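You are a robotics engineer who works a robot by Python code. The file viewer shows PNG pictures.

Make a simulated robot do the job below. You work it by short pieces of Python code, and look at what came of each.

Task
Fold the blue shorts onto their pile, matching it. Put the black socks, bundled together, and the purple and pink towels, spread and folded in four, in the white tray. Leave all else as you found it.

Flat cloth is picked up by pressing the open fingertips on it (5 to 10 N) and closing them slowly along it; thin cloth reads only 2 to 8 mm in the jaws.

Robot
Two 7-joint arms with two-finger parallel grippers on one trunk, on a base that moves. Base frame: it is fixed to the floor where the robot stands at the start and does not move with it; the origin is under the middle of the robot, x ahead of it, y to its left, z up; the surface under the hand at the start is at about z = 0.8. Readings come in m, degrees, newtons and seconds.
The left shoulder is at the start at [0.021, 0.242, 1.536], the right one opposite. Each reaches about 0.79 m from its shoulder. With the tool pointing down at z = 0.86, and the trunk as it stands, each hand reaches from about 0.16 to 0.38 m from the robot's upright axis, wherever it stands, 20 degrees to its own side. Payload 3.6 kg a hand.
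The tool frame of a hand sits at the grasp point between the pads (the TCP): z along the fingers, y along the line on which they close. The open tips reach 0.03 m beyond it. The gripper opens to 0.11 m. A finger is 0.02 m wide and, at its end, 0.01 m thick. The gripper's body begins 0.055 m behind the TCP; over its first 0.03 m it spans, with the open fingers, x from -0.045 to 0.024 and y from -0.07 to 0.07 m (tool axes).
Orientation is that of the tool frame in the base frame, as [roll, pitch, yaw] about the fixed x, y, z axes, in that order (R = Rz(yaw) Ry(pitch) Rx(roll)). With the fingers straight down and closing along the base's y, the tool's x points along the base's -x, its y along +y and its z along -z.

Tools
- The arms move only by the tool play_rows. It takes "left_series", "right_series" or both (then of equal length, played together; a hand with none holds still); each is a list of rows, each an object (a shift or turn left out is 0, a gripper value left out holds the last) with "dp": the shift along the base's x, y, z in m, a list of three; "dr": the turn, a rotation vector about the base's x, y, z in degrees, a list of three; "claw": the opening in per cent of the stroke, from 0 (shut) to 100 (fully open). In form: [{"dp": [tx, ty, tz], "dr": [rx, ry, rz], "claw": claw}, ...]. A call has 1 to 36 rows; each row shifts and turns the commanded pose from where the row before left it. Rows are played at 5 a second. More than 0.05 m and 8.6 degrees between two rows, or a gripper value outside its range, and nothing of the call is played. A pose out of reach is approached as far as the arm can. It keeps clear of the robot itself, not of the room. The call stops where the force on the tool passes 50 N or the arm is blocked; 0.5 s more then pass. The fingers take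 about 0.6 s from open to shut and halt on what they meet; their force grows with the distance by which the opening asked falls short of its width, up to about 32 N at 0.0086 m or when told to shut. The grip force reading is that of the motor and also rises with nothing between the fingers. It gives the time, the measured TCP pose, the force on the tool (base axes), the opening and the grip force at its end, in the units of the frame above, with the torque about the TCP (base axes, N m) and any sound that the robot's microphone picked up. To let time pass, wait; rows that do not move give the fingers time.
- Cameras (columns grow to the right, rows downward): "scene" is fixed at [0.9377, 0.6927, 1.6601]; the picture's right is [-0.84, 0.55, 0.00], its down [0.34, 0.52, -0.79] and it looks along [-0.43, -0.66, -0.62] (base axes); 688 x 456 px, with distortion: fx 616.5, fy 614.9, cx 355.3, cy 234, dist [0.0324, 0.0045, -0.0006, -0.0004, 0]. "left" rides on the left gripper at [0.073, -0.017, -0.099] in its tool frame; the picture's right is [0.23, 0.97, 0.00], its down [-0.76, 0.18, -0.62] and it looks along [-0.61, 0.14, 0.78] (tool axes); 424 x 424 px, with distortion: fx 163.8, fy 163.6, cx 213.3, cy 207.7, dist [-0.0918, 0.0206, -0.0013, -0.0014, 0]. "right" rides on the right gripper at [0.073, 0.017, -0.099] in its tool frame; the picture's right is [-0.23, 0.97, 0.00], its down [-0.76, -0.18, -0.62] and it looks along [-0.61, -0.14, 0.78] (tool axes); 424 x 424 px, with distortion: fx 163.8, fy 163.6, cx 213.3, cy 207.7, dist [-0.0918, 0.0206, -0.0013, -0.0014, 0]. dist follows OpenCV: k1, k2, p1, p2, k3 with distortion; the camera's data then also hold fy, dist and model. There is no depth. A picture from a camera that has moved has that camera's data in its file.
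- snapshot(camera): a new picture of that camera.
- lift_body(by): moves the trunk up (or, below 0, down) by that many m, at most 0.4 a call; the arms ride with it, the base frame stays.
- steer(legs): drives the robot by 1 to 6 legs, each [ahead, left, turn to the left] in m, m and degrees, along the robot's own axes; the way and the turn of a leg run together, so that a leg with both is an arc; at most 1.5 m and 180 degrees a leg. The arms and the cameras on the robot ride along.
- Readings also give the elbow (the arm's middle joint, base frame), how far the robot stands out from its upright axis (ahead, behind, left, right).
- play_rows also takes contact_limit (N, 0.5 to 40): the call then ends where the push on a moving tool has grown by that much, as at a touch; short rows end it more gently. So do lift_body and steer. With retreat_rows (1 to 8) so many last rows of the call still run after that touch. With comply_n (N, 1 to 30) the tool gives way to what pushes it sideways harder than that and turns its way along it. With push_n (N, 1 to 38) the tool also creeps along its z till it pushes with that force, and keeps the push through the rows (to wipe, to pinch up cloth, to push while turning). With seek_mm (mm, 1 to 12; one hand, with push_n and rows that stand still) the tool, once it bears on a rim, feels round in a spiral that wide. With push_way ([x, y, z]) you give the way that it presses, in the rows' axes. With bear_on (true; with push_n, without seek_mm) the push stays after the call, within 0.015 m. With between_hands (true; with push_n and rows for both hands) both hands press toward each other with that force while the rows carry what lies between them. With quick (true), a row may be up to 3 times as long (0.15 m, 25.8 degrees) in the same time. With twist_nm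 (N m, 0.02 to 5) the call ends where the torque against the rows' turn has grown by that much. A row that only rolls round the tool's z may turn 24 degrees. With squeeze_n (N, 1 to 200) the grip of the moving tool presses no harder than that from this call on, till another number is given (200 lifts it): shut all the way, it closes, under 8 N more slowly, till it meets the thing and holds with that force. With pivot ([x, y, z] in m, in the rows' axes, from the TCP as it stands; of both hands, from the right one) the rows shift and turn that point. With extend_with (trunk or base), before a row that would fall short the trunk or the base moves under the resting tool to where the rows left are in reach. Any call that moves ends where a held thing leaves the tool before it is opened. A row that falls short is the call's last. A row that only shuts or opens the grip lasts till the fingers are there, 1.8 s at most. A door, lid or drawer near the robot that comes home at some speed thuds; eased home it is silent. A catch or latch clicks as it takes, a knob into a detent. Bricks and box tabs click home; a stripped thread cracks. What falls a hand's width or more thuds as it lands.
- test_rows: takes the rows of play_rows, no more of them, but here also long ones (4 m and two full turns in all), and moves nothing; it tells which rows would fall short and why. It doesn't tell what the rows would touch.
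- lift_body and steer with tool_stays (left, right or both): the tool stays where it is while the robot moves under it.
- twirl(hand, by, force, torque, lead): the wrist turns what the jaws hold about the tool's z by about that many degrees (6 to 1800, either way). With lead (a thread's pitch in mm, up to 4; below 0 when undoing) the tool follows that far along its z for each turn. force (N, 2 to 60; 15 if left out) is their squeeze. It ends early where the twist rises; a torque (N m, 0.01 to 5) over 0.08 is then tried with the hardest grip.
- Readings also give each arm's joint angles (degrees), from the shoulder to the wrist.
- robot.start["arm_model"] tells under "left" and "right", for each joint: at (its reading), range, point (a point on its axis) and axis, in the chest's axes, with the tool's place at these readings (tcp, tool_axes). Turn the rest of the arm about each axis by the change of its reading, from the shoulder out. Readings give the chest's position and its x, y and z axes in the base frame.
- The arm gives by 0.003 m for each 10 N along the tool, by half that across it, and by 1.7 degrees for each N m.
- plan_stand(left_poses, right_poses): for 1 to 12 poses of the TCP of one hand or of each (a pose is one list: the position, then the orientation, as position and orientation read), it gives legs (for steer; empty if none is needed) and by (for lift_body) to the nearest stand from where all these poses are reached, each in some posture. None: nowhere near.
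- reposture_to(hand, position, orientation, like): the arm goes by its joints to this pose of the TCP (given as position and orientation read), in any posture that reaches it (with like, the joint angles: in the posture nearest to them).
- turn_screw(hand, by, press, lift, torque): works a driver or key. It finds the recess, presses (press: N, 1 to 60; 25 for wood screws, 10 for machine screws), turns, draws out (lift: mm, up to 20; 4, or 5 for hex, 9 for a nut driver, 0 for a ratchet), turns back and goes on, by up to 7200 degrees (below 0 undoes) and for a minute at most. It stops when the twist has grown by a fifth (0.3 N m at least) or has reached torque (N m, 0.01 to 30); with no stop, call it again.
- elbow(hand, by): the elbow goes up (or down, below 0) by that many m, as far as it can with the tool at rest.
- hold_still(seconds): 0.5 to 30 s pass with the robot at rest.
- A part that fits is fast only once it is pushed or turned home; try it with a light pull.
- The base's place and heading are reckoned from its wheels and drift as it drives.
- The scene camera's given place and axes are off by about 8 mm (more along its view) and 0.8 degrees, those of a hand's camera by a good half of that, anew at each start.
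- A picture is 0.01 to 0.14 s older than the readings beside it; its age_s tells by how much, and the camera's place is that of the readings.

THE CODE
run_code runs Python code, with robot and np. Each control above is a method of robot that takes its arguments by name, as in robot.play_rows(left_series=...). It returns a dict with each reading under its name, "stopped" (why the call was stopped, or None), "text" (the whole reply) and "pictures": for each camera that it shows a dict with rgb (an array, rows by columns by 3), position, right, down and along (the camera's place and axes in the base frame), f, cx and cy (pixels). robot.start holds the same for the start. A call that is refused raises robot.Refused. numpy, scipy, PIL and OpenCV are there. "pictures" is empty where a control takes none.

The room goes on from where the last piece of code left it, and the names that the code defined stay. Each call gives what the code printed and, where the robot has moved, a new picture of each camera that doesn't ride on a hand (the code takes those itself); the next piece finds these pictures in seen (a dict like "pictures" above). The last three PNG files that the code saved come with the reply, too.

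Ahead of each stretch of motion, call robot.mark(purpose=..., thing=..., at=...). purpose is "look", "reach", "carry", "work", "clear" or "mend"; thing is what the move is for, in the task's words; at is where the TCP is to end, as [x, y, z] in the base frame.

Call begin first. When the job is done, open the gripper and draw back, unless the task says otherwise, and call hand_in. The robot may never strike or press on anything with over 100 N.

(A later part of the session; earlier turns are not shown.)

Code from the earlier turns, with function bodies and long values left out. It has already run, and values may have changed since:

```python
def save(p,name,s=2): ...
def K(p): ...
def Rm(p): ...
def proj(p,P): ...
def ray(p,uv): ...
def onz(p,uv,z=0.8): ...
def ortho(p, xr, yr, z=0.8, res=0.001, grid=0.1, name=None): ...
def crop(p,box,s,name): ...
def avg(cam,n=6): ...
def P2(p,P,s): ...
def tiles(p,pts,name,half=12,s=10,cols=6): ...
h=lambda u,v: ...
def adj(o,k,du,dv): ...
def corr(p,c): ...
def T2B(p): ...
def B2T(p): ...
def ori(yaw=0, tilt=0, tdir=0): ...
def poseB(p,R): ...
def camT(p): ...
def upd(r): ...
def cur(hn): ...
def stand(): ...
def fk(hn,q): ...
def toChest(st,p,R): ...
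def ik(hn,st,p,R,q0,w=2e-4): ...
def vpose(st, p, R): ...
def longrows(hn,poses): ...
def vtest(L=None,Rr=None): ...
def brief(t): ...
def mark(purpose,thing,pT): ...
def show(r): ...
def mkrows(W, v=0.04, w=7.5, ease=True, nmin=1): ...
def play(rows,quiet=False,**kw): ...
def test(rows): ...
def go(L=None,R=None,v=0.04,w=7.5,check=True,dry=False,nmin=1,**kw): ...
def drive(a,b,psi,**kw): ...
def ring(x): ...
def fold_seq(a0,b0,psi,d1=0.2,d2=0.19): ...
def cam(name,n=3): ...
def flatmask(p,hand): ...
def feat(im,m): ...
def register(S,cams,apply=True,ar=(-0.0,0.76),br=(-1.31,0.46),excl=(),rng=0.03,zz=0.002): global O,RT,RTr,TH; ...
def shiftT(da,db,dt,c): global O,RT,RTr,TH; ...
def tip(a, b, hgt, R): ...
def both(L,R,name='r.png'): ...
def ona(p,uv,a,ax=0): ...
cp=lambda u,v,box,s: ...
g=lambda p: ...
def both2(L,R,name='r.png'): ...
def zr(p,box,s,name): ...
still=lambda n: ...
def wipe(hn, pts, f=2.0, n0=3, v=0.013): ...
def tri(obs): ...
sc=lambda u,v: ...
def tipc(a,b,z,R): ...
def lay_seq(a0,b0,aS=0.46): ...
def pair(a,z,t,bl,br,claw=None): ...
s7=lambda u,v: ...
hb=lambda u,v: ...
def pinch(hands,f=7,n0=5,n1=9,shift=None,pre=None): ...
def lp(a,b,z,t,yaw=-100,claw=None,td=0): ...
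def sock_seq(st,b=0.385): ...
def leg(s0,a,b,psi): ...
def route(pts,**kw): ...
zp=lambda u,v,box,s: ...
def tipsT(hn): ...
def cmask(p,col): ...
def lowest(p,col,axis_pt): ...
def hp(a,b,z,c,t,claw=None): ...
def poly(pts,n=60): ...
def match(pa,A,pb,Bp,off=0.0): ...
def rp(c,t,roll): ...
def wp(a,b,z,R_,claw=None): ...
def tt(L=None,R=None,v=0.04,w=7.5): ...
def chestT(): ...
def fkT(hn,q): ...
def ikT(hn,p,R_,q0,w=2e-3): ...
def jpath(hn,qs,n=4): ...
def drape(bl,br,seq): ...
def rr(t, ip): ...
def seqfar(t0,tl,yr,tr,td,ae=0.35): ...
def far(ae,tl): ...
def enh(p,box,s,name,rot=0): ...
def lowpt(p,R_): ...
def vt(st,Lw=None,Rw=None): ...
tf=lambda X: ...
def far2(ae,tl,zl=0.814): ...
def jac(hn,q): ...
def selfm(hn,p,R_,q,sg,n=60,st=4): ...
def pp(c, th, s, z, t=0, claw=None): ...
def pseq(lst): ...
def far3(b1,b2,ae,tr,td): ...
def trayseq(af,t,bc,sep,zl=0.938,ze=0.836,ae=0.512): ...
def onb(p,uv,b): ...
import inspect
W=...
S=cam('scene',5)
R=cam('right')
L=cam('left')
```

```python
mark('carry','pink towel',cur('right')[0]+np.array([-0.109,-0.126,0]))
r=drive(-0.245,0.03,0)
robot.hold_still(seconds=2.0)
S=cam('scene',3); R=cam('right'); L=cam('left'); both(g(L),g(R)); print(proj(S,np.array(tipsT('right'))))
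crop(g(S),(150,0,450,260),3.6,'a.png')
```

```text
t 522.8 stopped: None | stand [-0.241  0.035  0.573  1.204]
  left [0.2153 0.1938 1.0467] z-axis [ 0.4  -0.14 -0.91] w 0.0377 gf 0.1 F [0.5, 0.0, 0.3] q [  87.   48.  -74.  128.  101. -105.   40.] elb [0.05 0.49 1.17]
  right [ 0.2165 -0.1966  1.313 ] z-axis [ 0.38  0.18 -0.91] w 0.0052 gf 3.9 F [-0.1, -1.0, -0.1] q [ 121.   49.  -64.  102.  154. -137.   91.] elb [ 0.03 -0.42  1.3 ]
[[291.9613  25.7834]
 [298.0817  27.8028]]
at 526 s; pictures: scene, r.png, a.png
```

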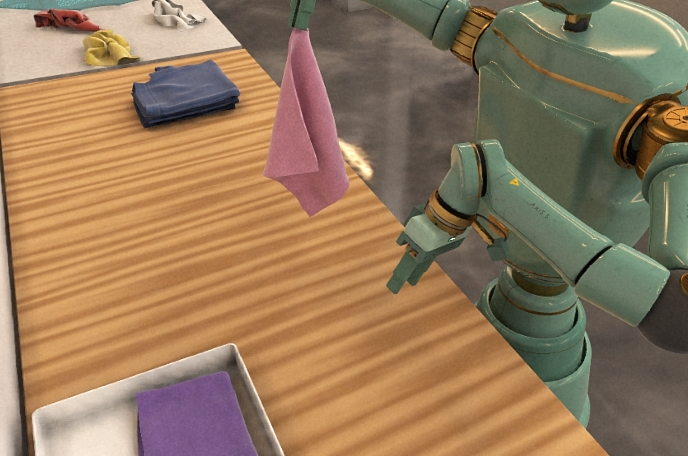

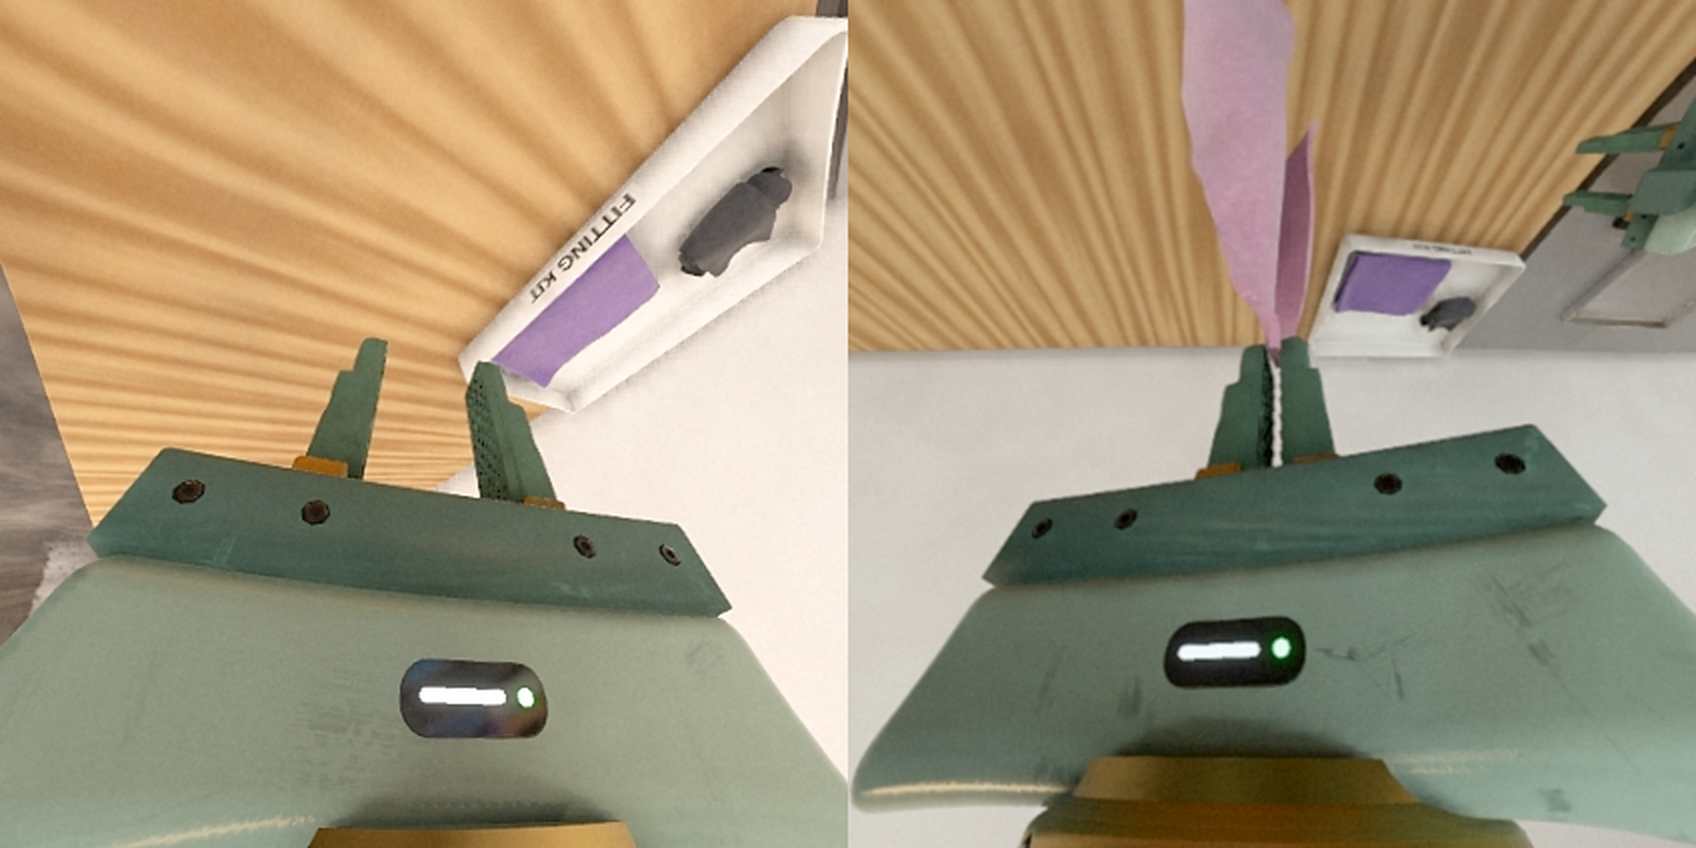

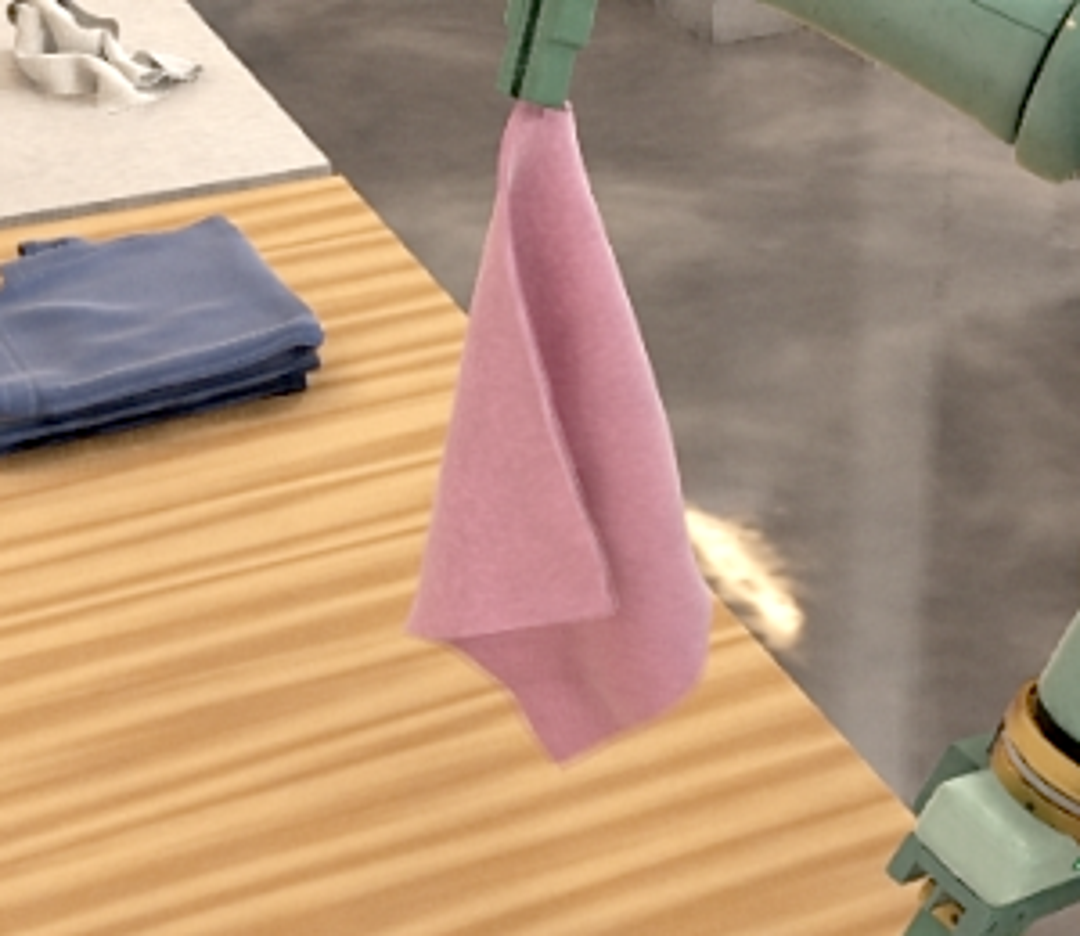

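```python
S=cam('scene',1); R=cam('right',1)
crop(g(S),(240,0,400,240),4,'a.png'); crop(g(R),(130,0,290,190),5,'b.png')
print(tipsT('right'))
for tr_,td in ((25,50),(35,50),(20,70)):
    Rw=[wp(0.225,-0.13,1.295,ori(65,(25+tr_)/2,38)),wp(0.21,-0.07,1.305,ori(110,tr_,td))]
    Lw=[wp(0.17,0.17,1.0,ori(-66,45,-48),40),hp(0.125,0.125,0.96,-62,66,45)]
    print(brief(tt(Lw,Rw)), brief(tt(Lw+[hp(0.20,-0.02,0.92,-62,68)],Rw+[Rw[-1]])))
```

```text
[array([ 0.2306, -0.1985,  1.2855]), array([ 0.2253, -0.1842,  1.286 ])]
l row 8 (1 is at the shoulder) 0.012/4.0 l row 8, 9 (1 is at the shoulder) 0.011/4.0
l row 8 (1 is at the shoulder) 0.012/4.0 l row 8, 9 (1 is at the shoulder) 0.011/4.0
l row 8 (1 is at the shoulder) 0.012/4.0 l row 8, 9, 11 (1 is at the shoulder) 0.006/2.0
at 530 s; pictures: scene, a.png, b.png
```

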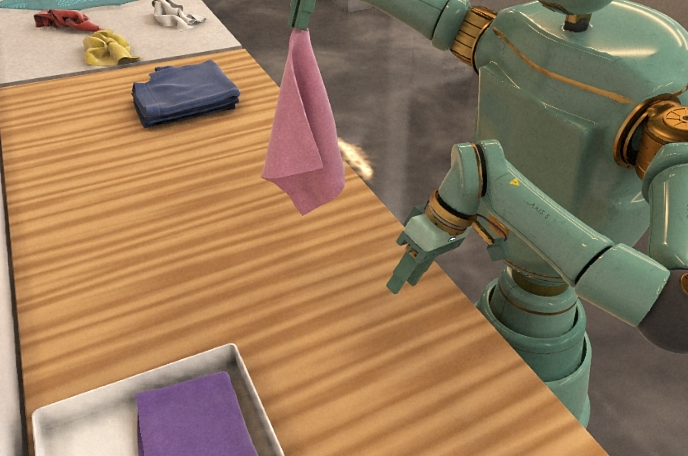

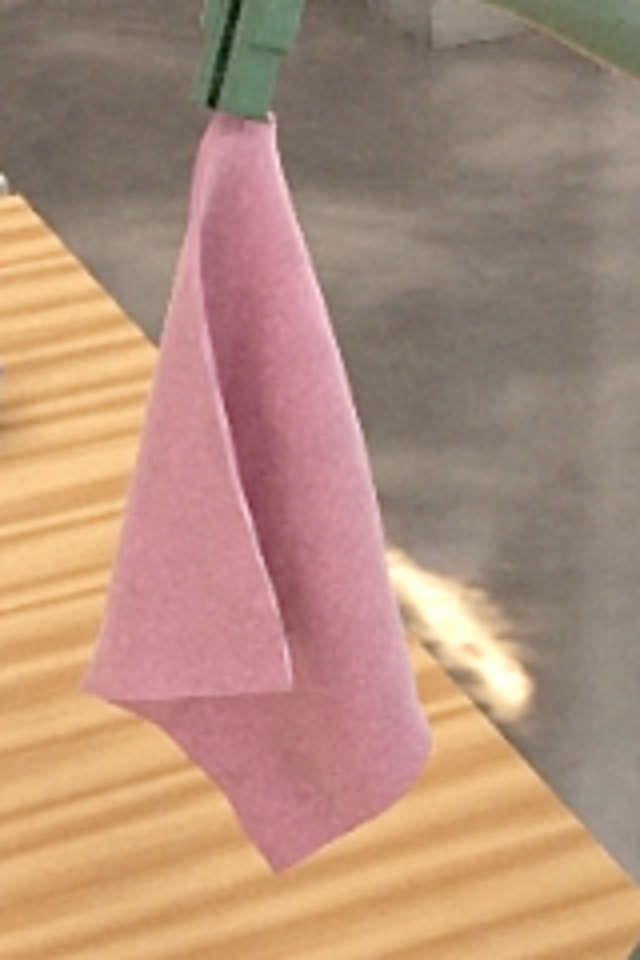

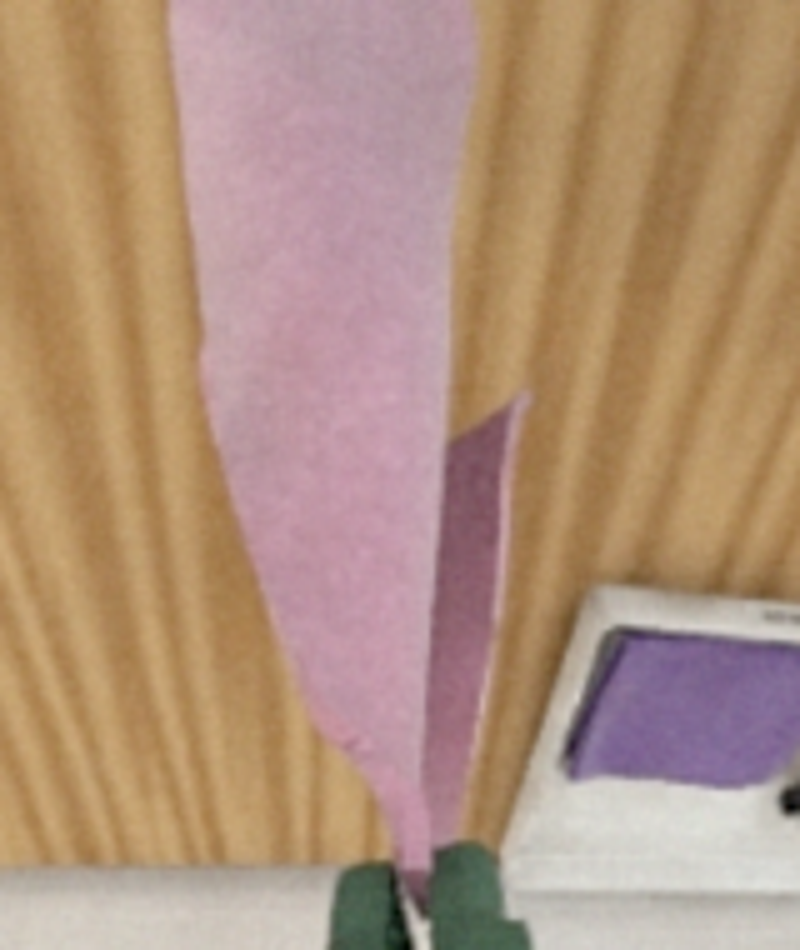

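```python
print(tri([(S,(240+291/4,688/4)),(R,(130+527/5,395/5))]))
for da,db in ((0.04,0),(0.07,0),(0.07,0.03),(0.1,0.03)):
    Rw=[wp(0.225+da/2,-0.13+db/2,1.295,ori(65,28,38)),wp(0.21+da,-0.07+db,1.305,ori(110,30,45))]
    Lw=[wp(0.18+da/2,0.17+db/2,1.0,ori(-66,45,-48),40),hp(0.125+da,0.125+db,0.96,-62,66,45)]
    print(da,db,brief(tt(Lw,Rw)), brief(tt(Lw+[hp(0.20+da,-0.02+db,0.92,-62,68)],Rw+[Rw[-1]])))
```

```text
(array([ 0.2397, -0.1166,  1.0457]), [0.0025, 0.0025])
0.04 0 every row is in reach every row is in reach
0.07 0 every row is in reach every row is in reach
0.07 0.03 every row is in reach every row is in reach
0.1 0.03 every row is in reach every row is in reach
at 532 s; pictures: scene
```

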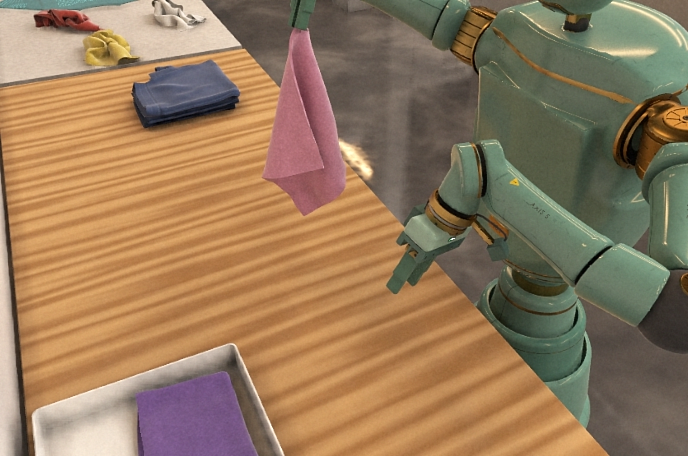

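```python
da,db=0.07,0.0
Rw=[wp(0.225+da/2,-0.13+db/2,1.295,ori(65,28,38)),wp(0.21+da,-0.07+db,1.305,ori(110,30,45))]
Lw=[wp(0.18+da/2,0.17+db/2,1.0,ori(-66,45,-48),40),hp(0.125+da,0.135+db,0.96,-62,66,45)]
mark('reach','pink towel',Lw[-1][0])
r=go(L=Lw,R=Rw,w=6.5)
robot.hold_still(seconds=2.0)
S=cam('scene',1); L=cam('left',1); R=cam('right',1); both(g(L),g(R))
crop(g(S),(170,20,400,320),3.5,'a.png')
```

```text
t 535.8 stopped: None | stand [-0.241  0.035  0.573  1.204]
  left [0.1819 0.159  0.9721] z-axis [ 0.43 -0.8  -0.41] w 0.0499 gf 0.1 F [0.6, -0.4, 0.3] q [ 44.  64. -62. 128.  72. -24.  -0.] elb [-0.07  0.55  1.08]
  right [ 0.2697 -0.0805  1.3314] z-axis [ 0.35  0.35 -0.87] w 0.0052 gf 3.6 F [-0.3, -1.0, -0.5] q [ 110.   26.  -50.   86.  143. -138.    6.] elb [ 0.11 -0.32  1.28]
  >> ["left joints allow a turn about the tool's z of: [320.0, -180.0]", "right joints allow a turn about the tool's z of: [210.0, -190.0]"]
at 538 s; pictures: scene, r.png, a.png
```

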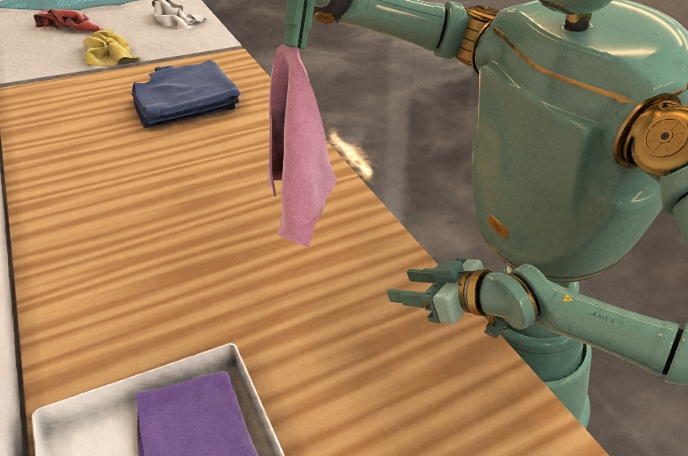

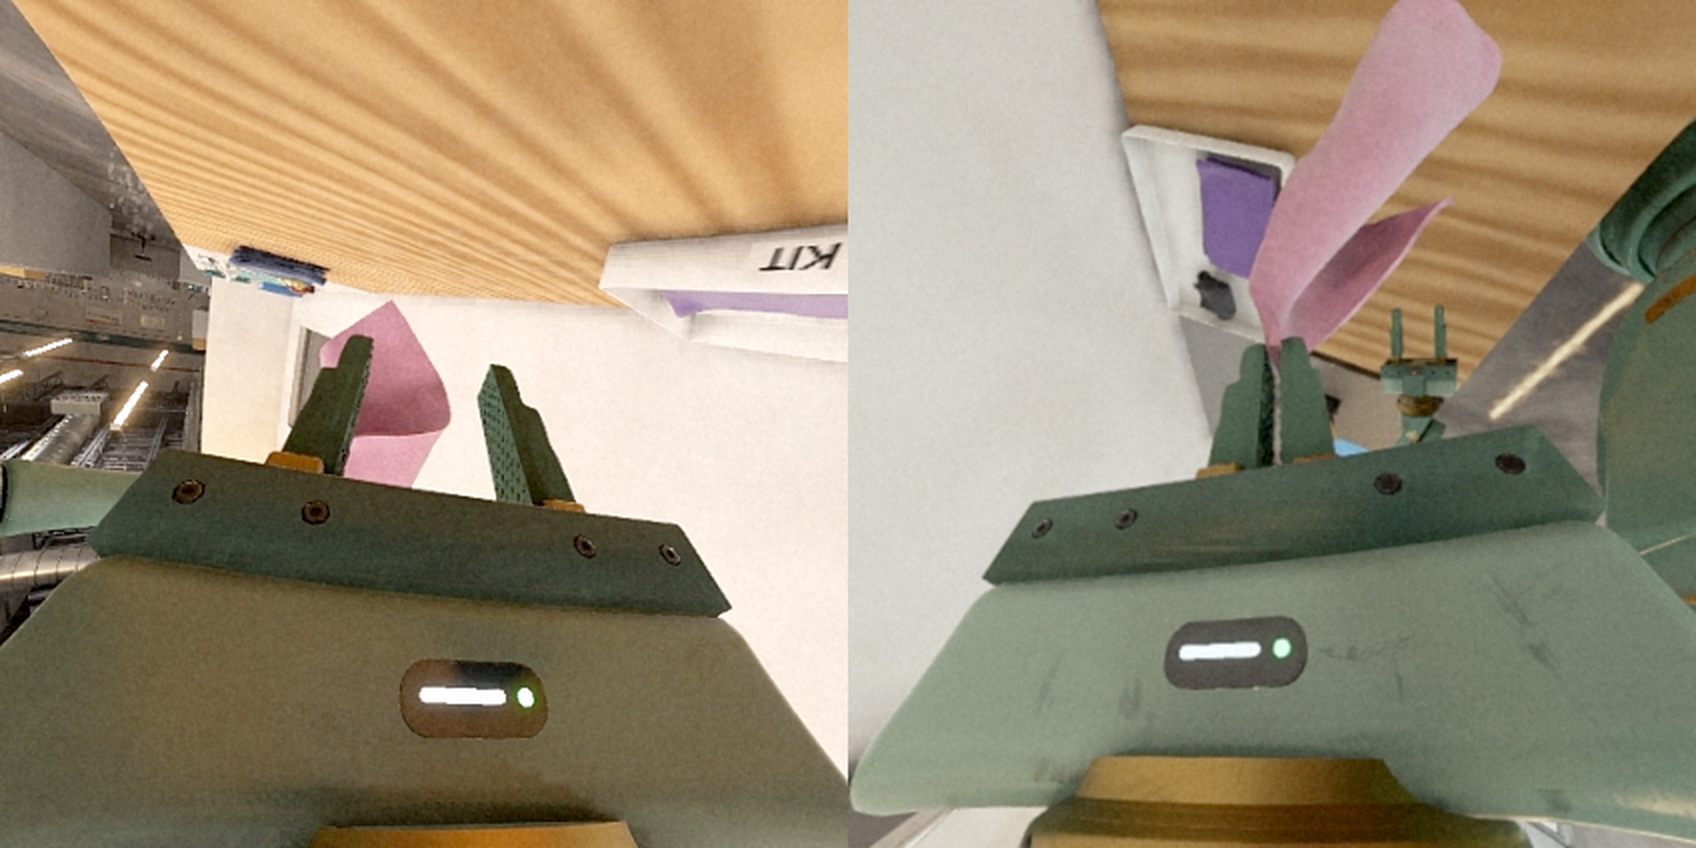

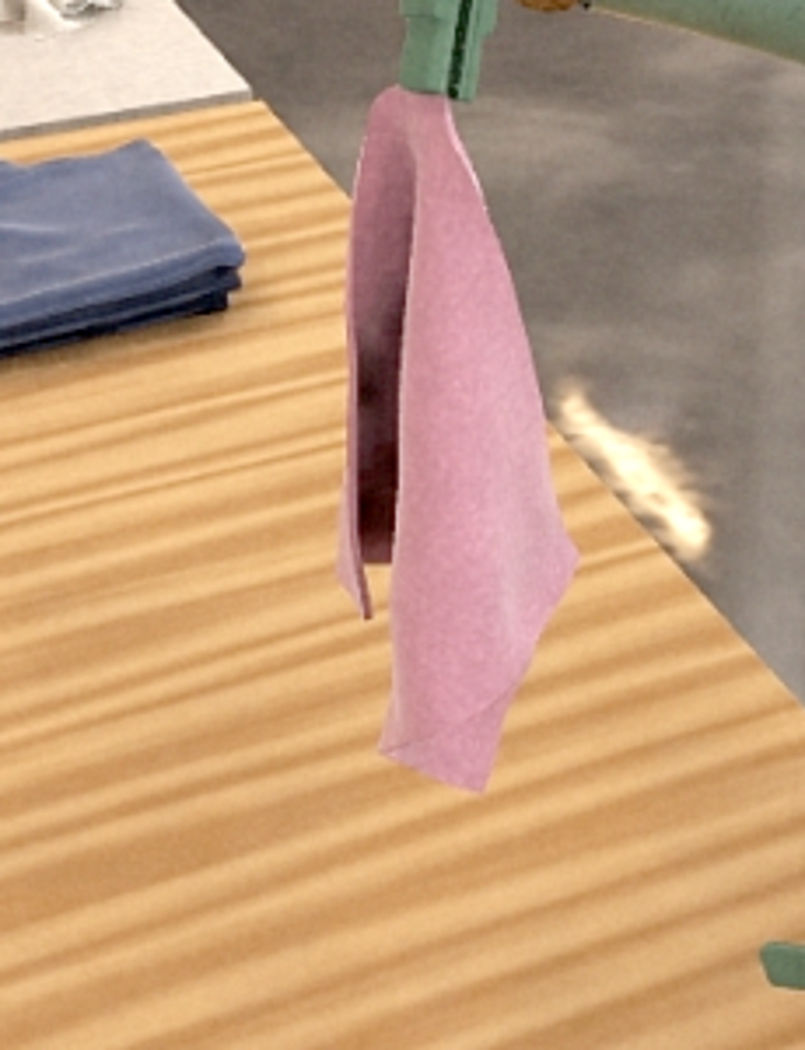

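```python
P=np.mean(tipsT('right'),0); print(P, S['position'])
C3,e=tri([(S,(308.6,246.3)),(L,(195.5,150))]); print('C3',C3,e,np.linalg.norm(C3-P))
F1,e=tri([(S,(278.9,234.9)),(L,(225,210))]); print('fold',F1,e,np.linalg.norm(F1-P))
C1,e=tri([(S,(335.1,180)),(R,(302,100))]); print('C1',C1,e,np.linalg.norm(C1-P))
for uv in [(275.1,196.6),(266.5,183),(278,181)]:
    for z in (0.90,0.92,0.94,0.96,0.98):
        X=onz(S,[uv],z)[0]; print(uv,X.round(3),round(np.linalg.norm(X-P),3),proj(L,X[None]).round(),proj(R,X[None]).round())
zr(L,(130,120,260,260),7,'a.png')
```

```text
[ 0.2802 -0.0699  1.3054] [0.5926 0.7723 1.6598]
C3 [ 0.2716 -0.0668  0.917 ] [0.0001, 0.0001] 0.3885287093891678
fold [ 0.3427 -0.0054  1.0225] [0.0082, 0.0082] 0.29677066611554276
C1 [ 0.2185 -0.0531  1.0603] [0.0024, 0.0024] 0.2532896248882711
(275.1, 196.6) [ 0.264 -0.27   0.9  ] 0.453 [[164. 142.]] [[-10000. -10000.]]
(275.1, 196.6) [ 0.273 -0.243  0.92 ] 0.423 [[169. 150.]] [[-10000. -10000.]]
(275.1, 196.6) [ 0.282 -0.216  0.94 ] 0.393 [[174. 158.]] [[ 338. -123.]]
(275.1, 196.6) [ 0.29  -0.188  0.96 ] 0.365 [[179. 166.]] [[307. -53.]]
(275.1, 196.6) [ 0.299 -0.161  0.98 ] 0.338 [[184. 175.]] [[287. -11.]]
(266.5, 183) [ 0.263 -0.328  0.9  ] 0.481 [[159. 142.]] [[-10000. -10000.]]
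(266.5, 183) [ 0.272 -0.299  0.92 ] 0.448 [[163. 149.]] [[-10000. -10000.]]
(266.5, 183) [ 0.28 -0.27  0.94] 0.416 [[167. 156.]] [[-10000. -10000.]]
(266.5, 183) [ 0.289 -0.241  0.96 ] 0.385 [[172. 164.]] [[-10000. -10000.]]
(266.5, 183) [ 0.298 -0.212  0.98 ] 0.355 [[177. 172.]] [[ 317. -116.]]
(278, 181) [ 0.237 -0.324  0.9  ] 0.48 [[151. 140.]] [[-10000. -10000.]]
(278, 181) [ 0.247 -0.295  0.92 ] 0.448 [[155. 147.]] [[-10000. -10000.]]
(278, 181) [ 0.256 -0.267  0.94 ] 0.416 [[160. 155.]] [[-10000. -10000.]]
(278, 181) [ 0.265 -0.238  0.96 ] 0.384 [[165. 163.]] [[-10000. -10000.]]
(278, 181) [ 0.275 -0.209  0.98 ] 0.354 [[170. 171.]] [[ 337. -110.]]
at 538 s; pictures: a.png
```

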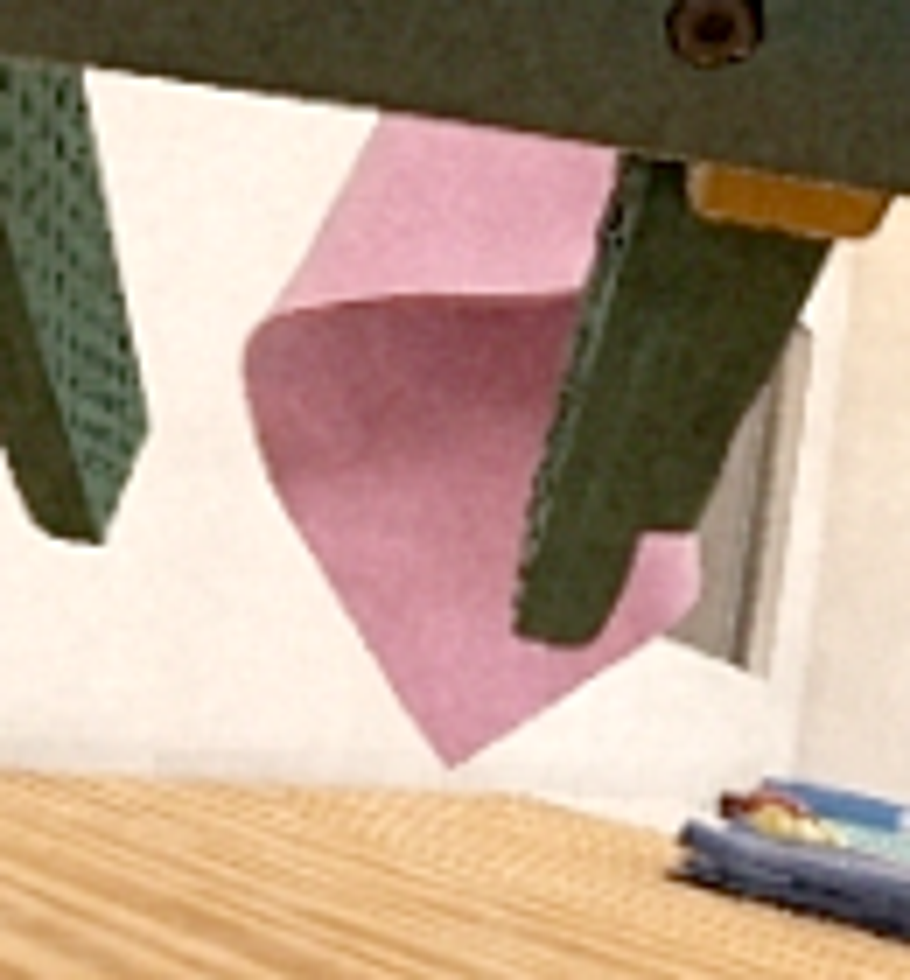

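```python
crop(g(R),(220,70,320,170),8,'b.png')
Sc_=[(170+x/3.5,20+y/3.5) for x,y in [(578,560),(552,610),(520,680),(470,712),(420,738),(381,752)]]
for o in match(R,[(292,102),(280,106),(268,111),(260,114)],S,Sc_): print(o[0].round(3),round(o[1],4))
```

```text
[ 0.231 -0.044  1.058] 0.0005
[ 0.249 -0.028  1.05 ] 0.0001
[ 0.268 -0.009  1.041] 0.0
[0.282 0.003 1.039] 0.0008
at 538 s; pictures: b.png
```

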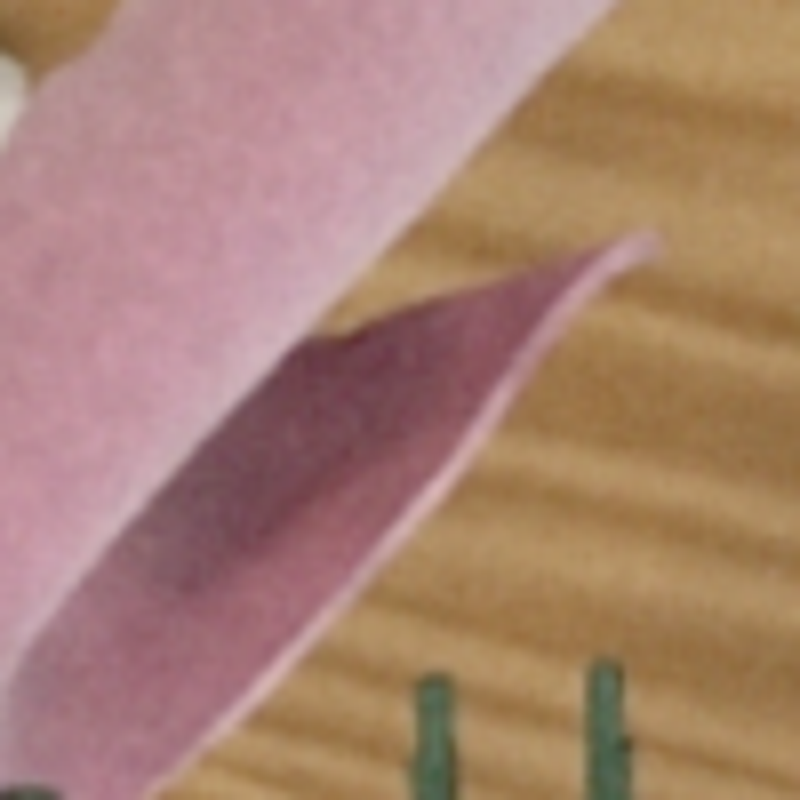

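```python
Rw=[wp(0.275,-0.08,1.288,ori(65,28,35)),wp(0.27,-0.09,1.27,ori(20,25,25))]
Lw=[hp(0.208,0.10,1.02,-55,69,42),hp(0.222,0.052,1.06,-48,72,38)]
print(brief(tt(Lw+[hp(0.30,-0.035,1.04,-48,72)],Rw+[Rw[-1]])))
mark('reach','pink towel',Lw[-1][0])
r=go(L=Lw,R=Rw,w=6.5)
robot.hold_still(seconds=2.0)
S=cam('scene',1); L=cam('left',1); R=cam('right',1); both(g(L),g(R))
crop(g(S),(200,20,430,320),3.5,'a.png')
```

```text
every row is in reach
t 544.3 stopped: None | stand [-0.241  0.035  0.573  1.204]
  left [0.2036 0.0733 1.0702] z-axis [ 0.63 -0.71 -0.31] w 0.0438 gf 0.1 F [0.6, -0.3, 0.2] q [ 45.  39. -49. 137.  45. -62.  48.] elb [-0.01  0.46  1.01]
  right [ 0.2579 -0.0956  1.2969] z-axis [ 0.38  0.17 -0.91] w 0.0029 gf 31.7 F [-0.3, -1.0, -0.4] q [ 126.   35.  -78.   95.  141. -118.   85.] elb [ 0.07 -0.36  1.34]
  >> ["left joints allow a turn about the tool's z of: [320.0, -160.0]", "right joints allow a turn about the tool's z of: [130.0, -290.0]"]
at 547 s; pictures: scene, r.png, a.png
```

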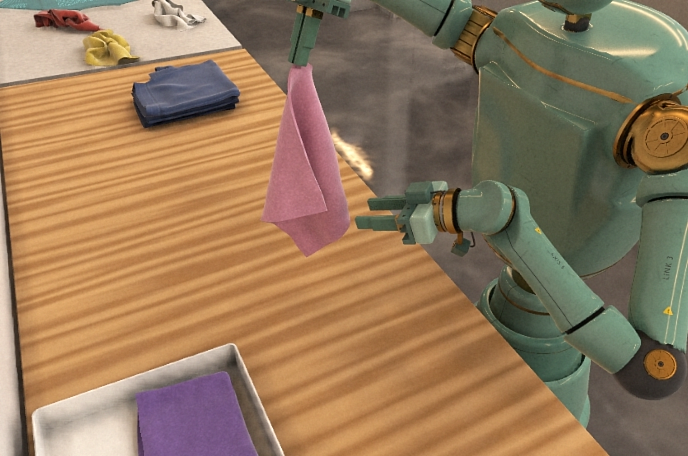

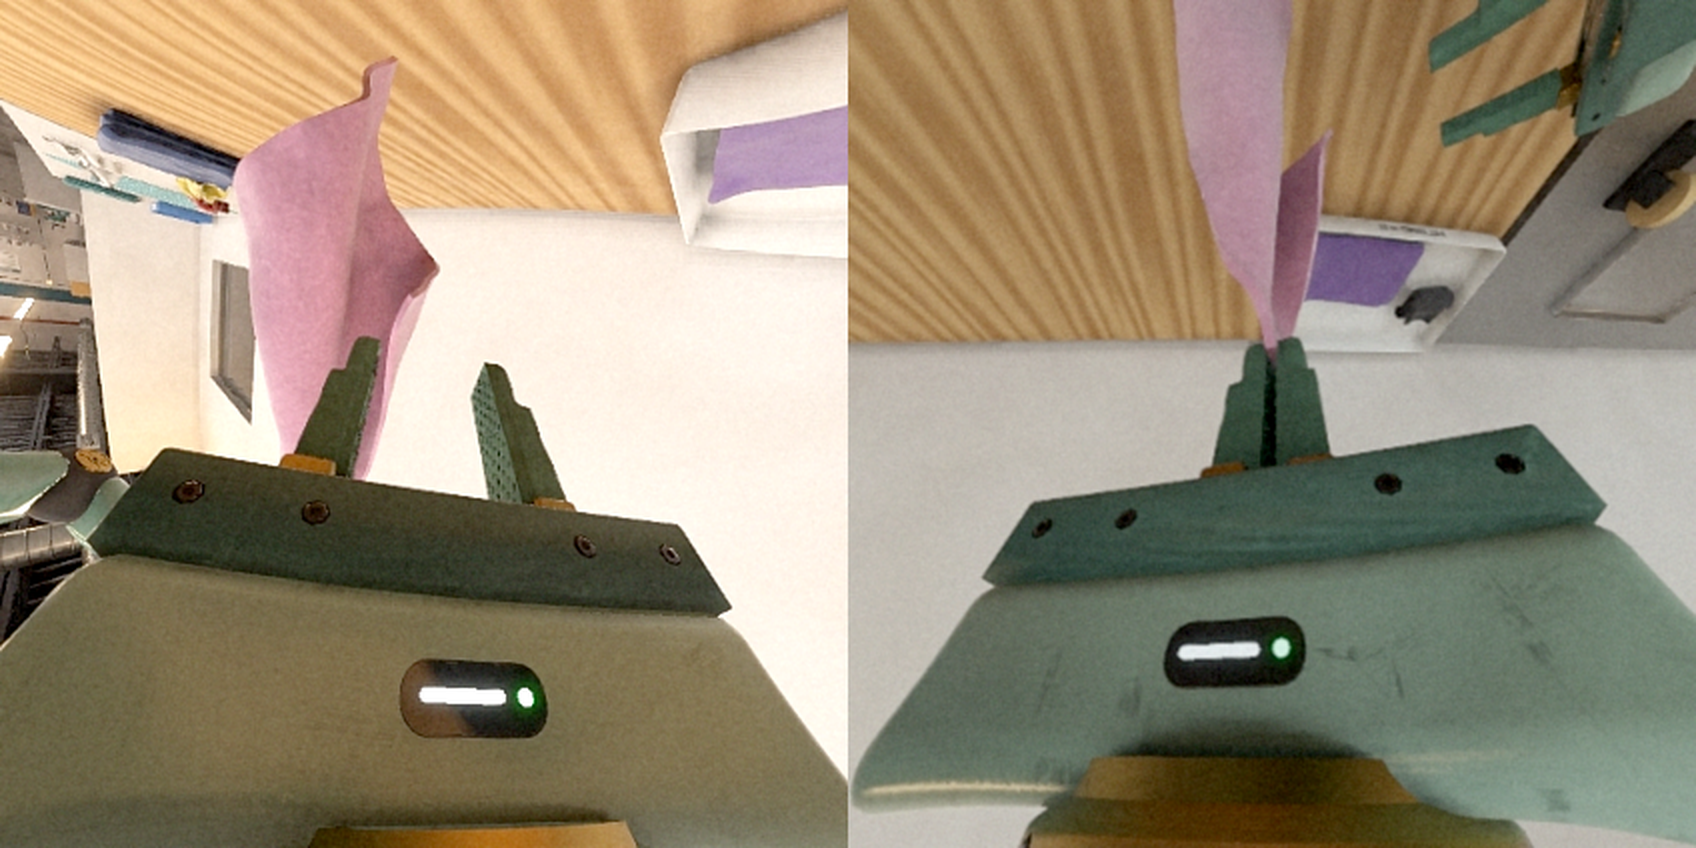

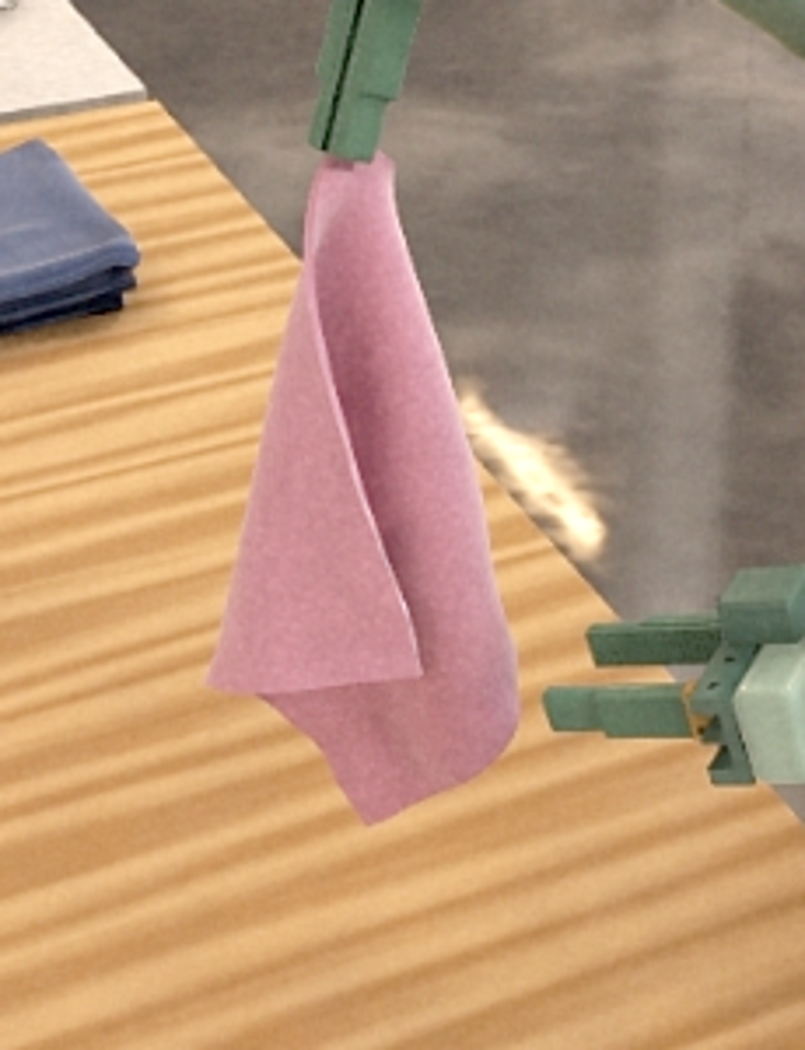

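```python
C1,e=tri([(S,(320.9,213.1)),(R,(242.0,65))]); print(C1,e,proj(L,C1[None]))
C1b,e=tri([(S,(320.9,213.1)),(L,(206,146))]); print(C1b,e)
P=np.mean(tipsT('right'),0); print(np.linalg.norm(C1-P))
crop(g(L),(170,110,250,200),10,'a.png'); crop(g(R),(185,140,245,200),12,'b.png')
```

```text
[ 0.2643 -0.0125  1.0285] [0.0025, 0.0025] [[207.0096 145.7717]]
[ 0.2657 -0.0151  1.0285] [0.0007, 0.0007]
0.2535183808626591
at 547 s; pictures: a.png, b.png
```

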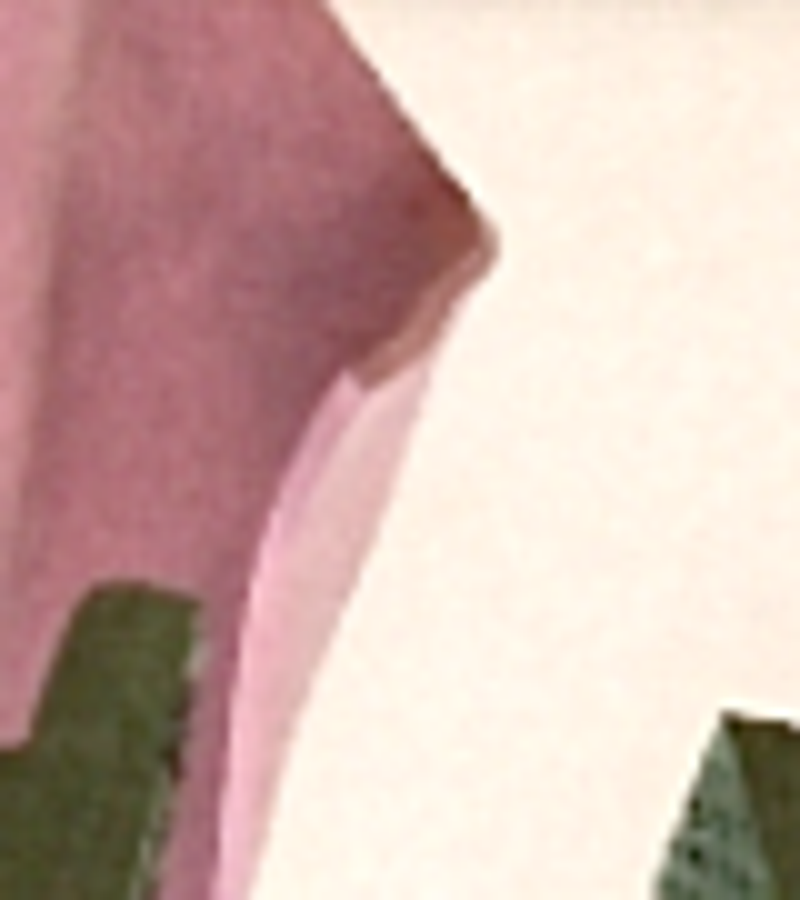

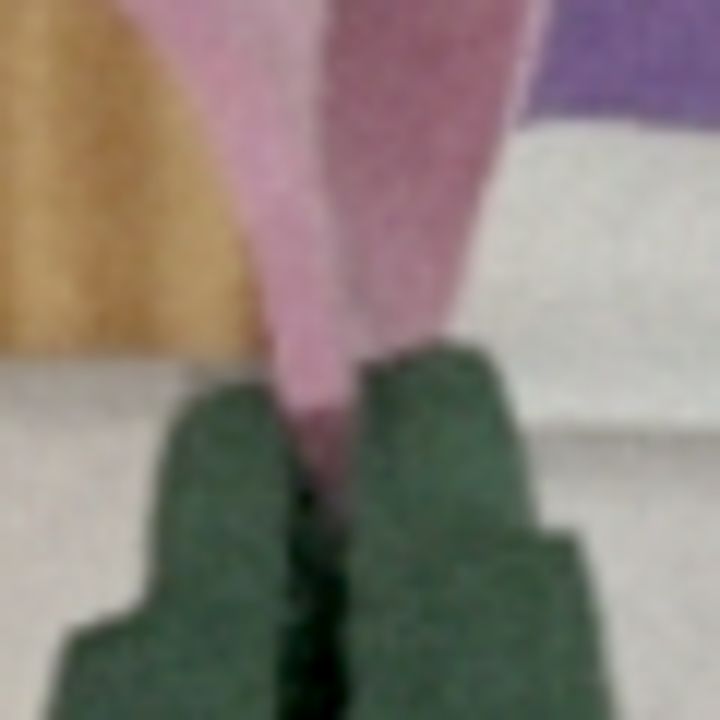

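```python
F1,e=tri([(S,(259.4,215.4)),(L,(219.5,134))]); print(F1,e,np.degrees(np.arctan2(*(F1-C1b)[[1,0]])))
C1=np.array([0.2655,-0.0145,1.0285])
Rg=ori(-44,72,-44); xt,yt,zt=Rg.as_matrix().T
tgt=C1-0.019*xt+0.022*zt-0.03*zt+0.002*yt
print(tgt,yt)
mark('reach','pink towel',tgt)
r=go(L=[(tgt-0.045*zt,Rg,36),(tgt,Rg,34)],v=0.02)
S=cam('scene',1); L=cam('left',1); R=cam('right',1); both(g(L),g(R))
crop(g(S),(250,140,410,270),6,'a.png')
```

```text
[ 0.3554 -0.0833  1.0031] [0.002, 0.002] -37.24337207233672
[ 0.2656 -0.0119  1.049 ] [0.6947 0.7193 0.    ]
t 548.7 stopped: None | stand [-0.241  0.035  0.573  1.204]
  left [ 0.2649 -0.0127  1.0482] z-axis [ 0.68 -0.66 -0.31] w 0.0377 gf 0.1 F [0.6, -0.3, 0.1] q [ 48.  18. -55. 118.  34. -64.  48.] elb [0.04 0.35 0.98]
  right [ 0.2582 -0.096   1.2967] z-axis [ 0.38  0.17 -0.91] w 0.0029 gf 31.9 F [-0.2, -0.9, -0.4] q [ 126.   35.  -78.   95.  141. -118.   84.] elb [ 0.07 -0.36  1.34]
  >> ["left joints allow a turn about the tool's z of: [340.0, -100.0]"]
at 549 s; pictures: scene, r.png, a.png
```

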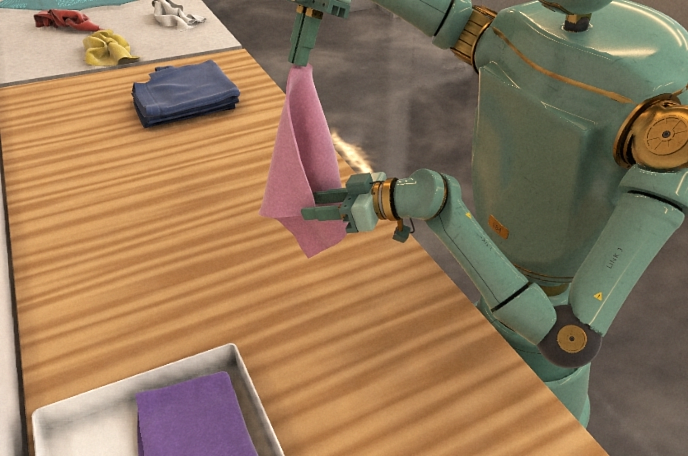

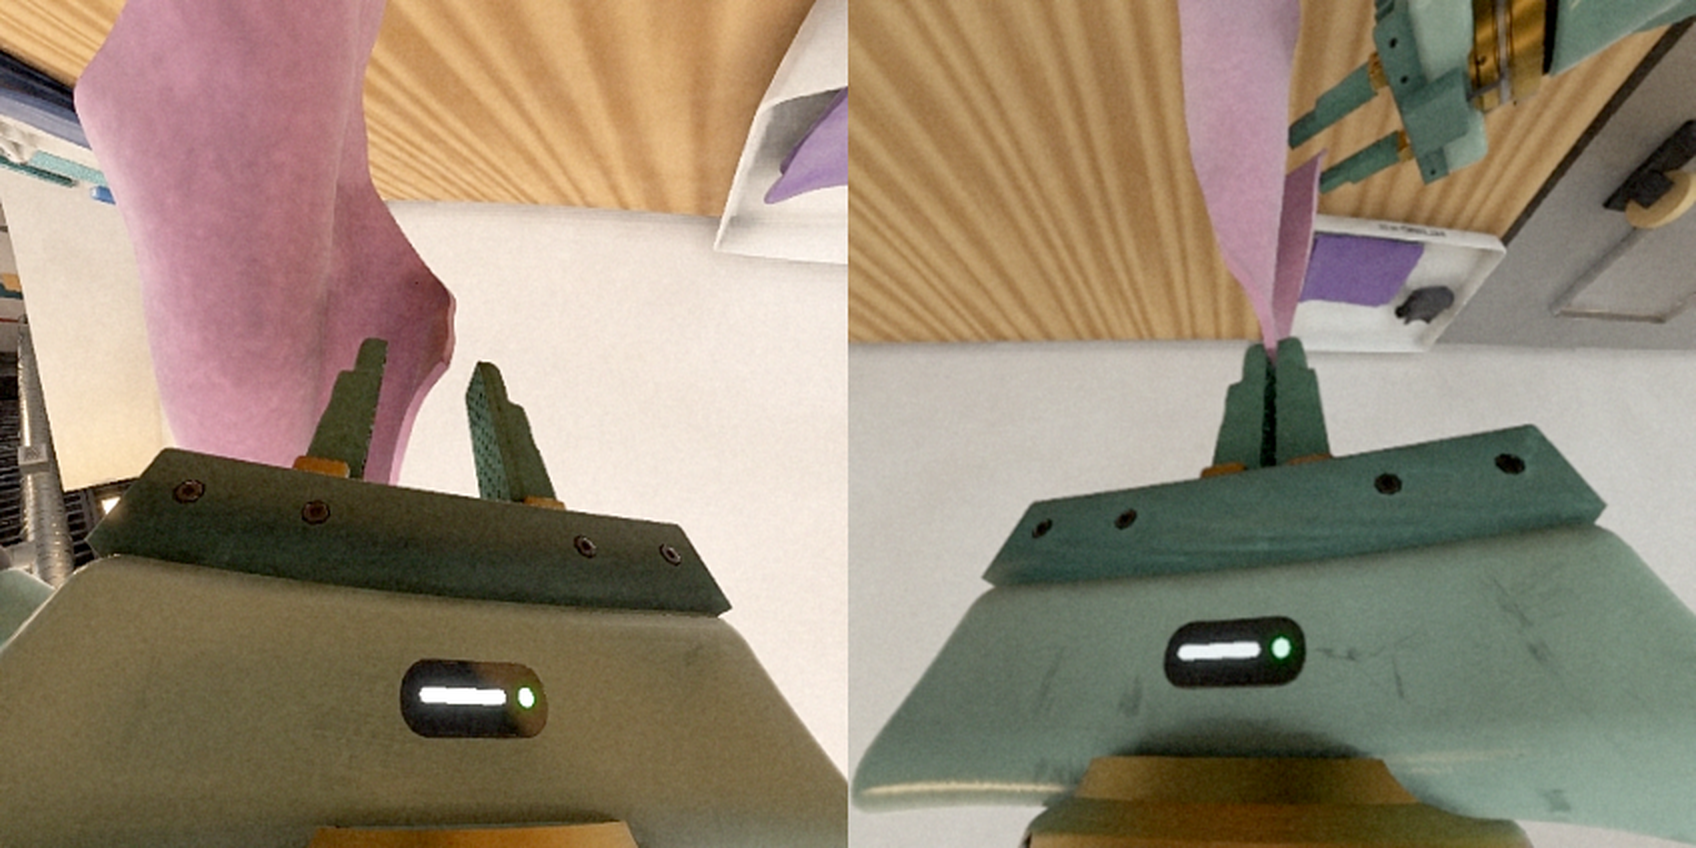

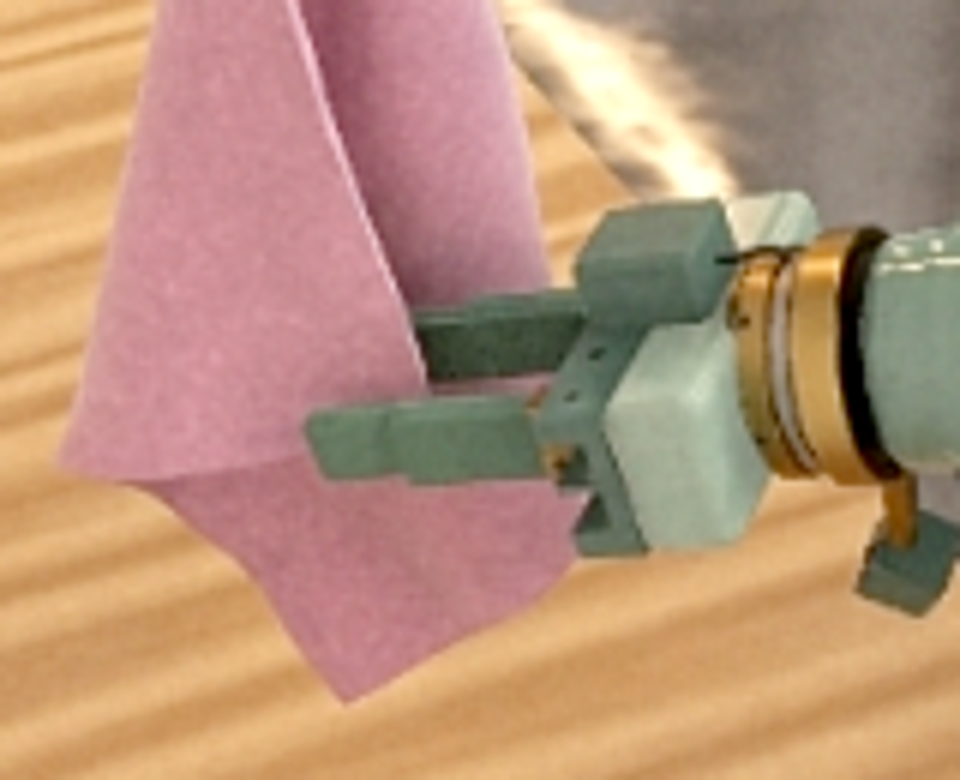

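```python
mark('work','pink towel',tgt)
r=play({'left_series':[{'dp':[0,0,0],'claw':22},{'dp':[0,0,0],'claw':10},{'dp':[0,0,0],'claw':0},{'dp':[0,0,0],'claw':0}]})
S=cam('scene',1); L=cam('left',1); R=cam('right',1); both(g(L),g(R))
crop(g(S),(250,140,410,270),6,'a.png')
pl=np.mean(tipsT('left'),0); pr=np.mean(tipsT('right'),0); print(pl,pr,np.linalg.norm(pl-pr))
```

```text
t 555.4 stopped: None | stand [-0.241  0.035  0.573  1.204]
  left [ 0.2657 -0.0117  1.0486] z-axis [ 0.69 -0.66 -0.31] w 0.0038 gf 6.9 F [0.6, -0.5, 0.3] q [ 48.  18. -55. 118.  34. -65.  48.] elb [0.04 0.35 0.98]
  right [ 0.2581 -0.096   1.2967] z-axis [ 0.38  0.17 -0.91] w 0.0029 gf 32.1 F [-0.3, -0.8, -0.3] q [ 126.   35.  -78.   95.  141. -118.   84.] elb [ 0.07 -0.36  1.34]
  >> ["left joints allow a turn about the tool's z of: [340.0, -100.0]"]
[ 0.2863 -0.0315  1.0393] [ 0.2696 -0.0908  1.2695] 0.23826690456401056
at 555 s; pictures: scene, r.png, a.png
```

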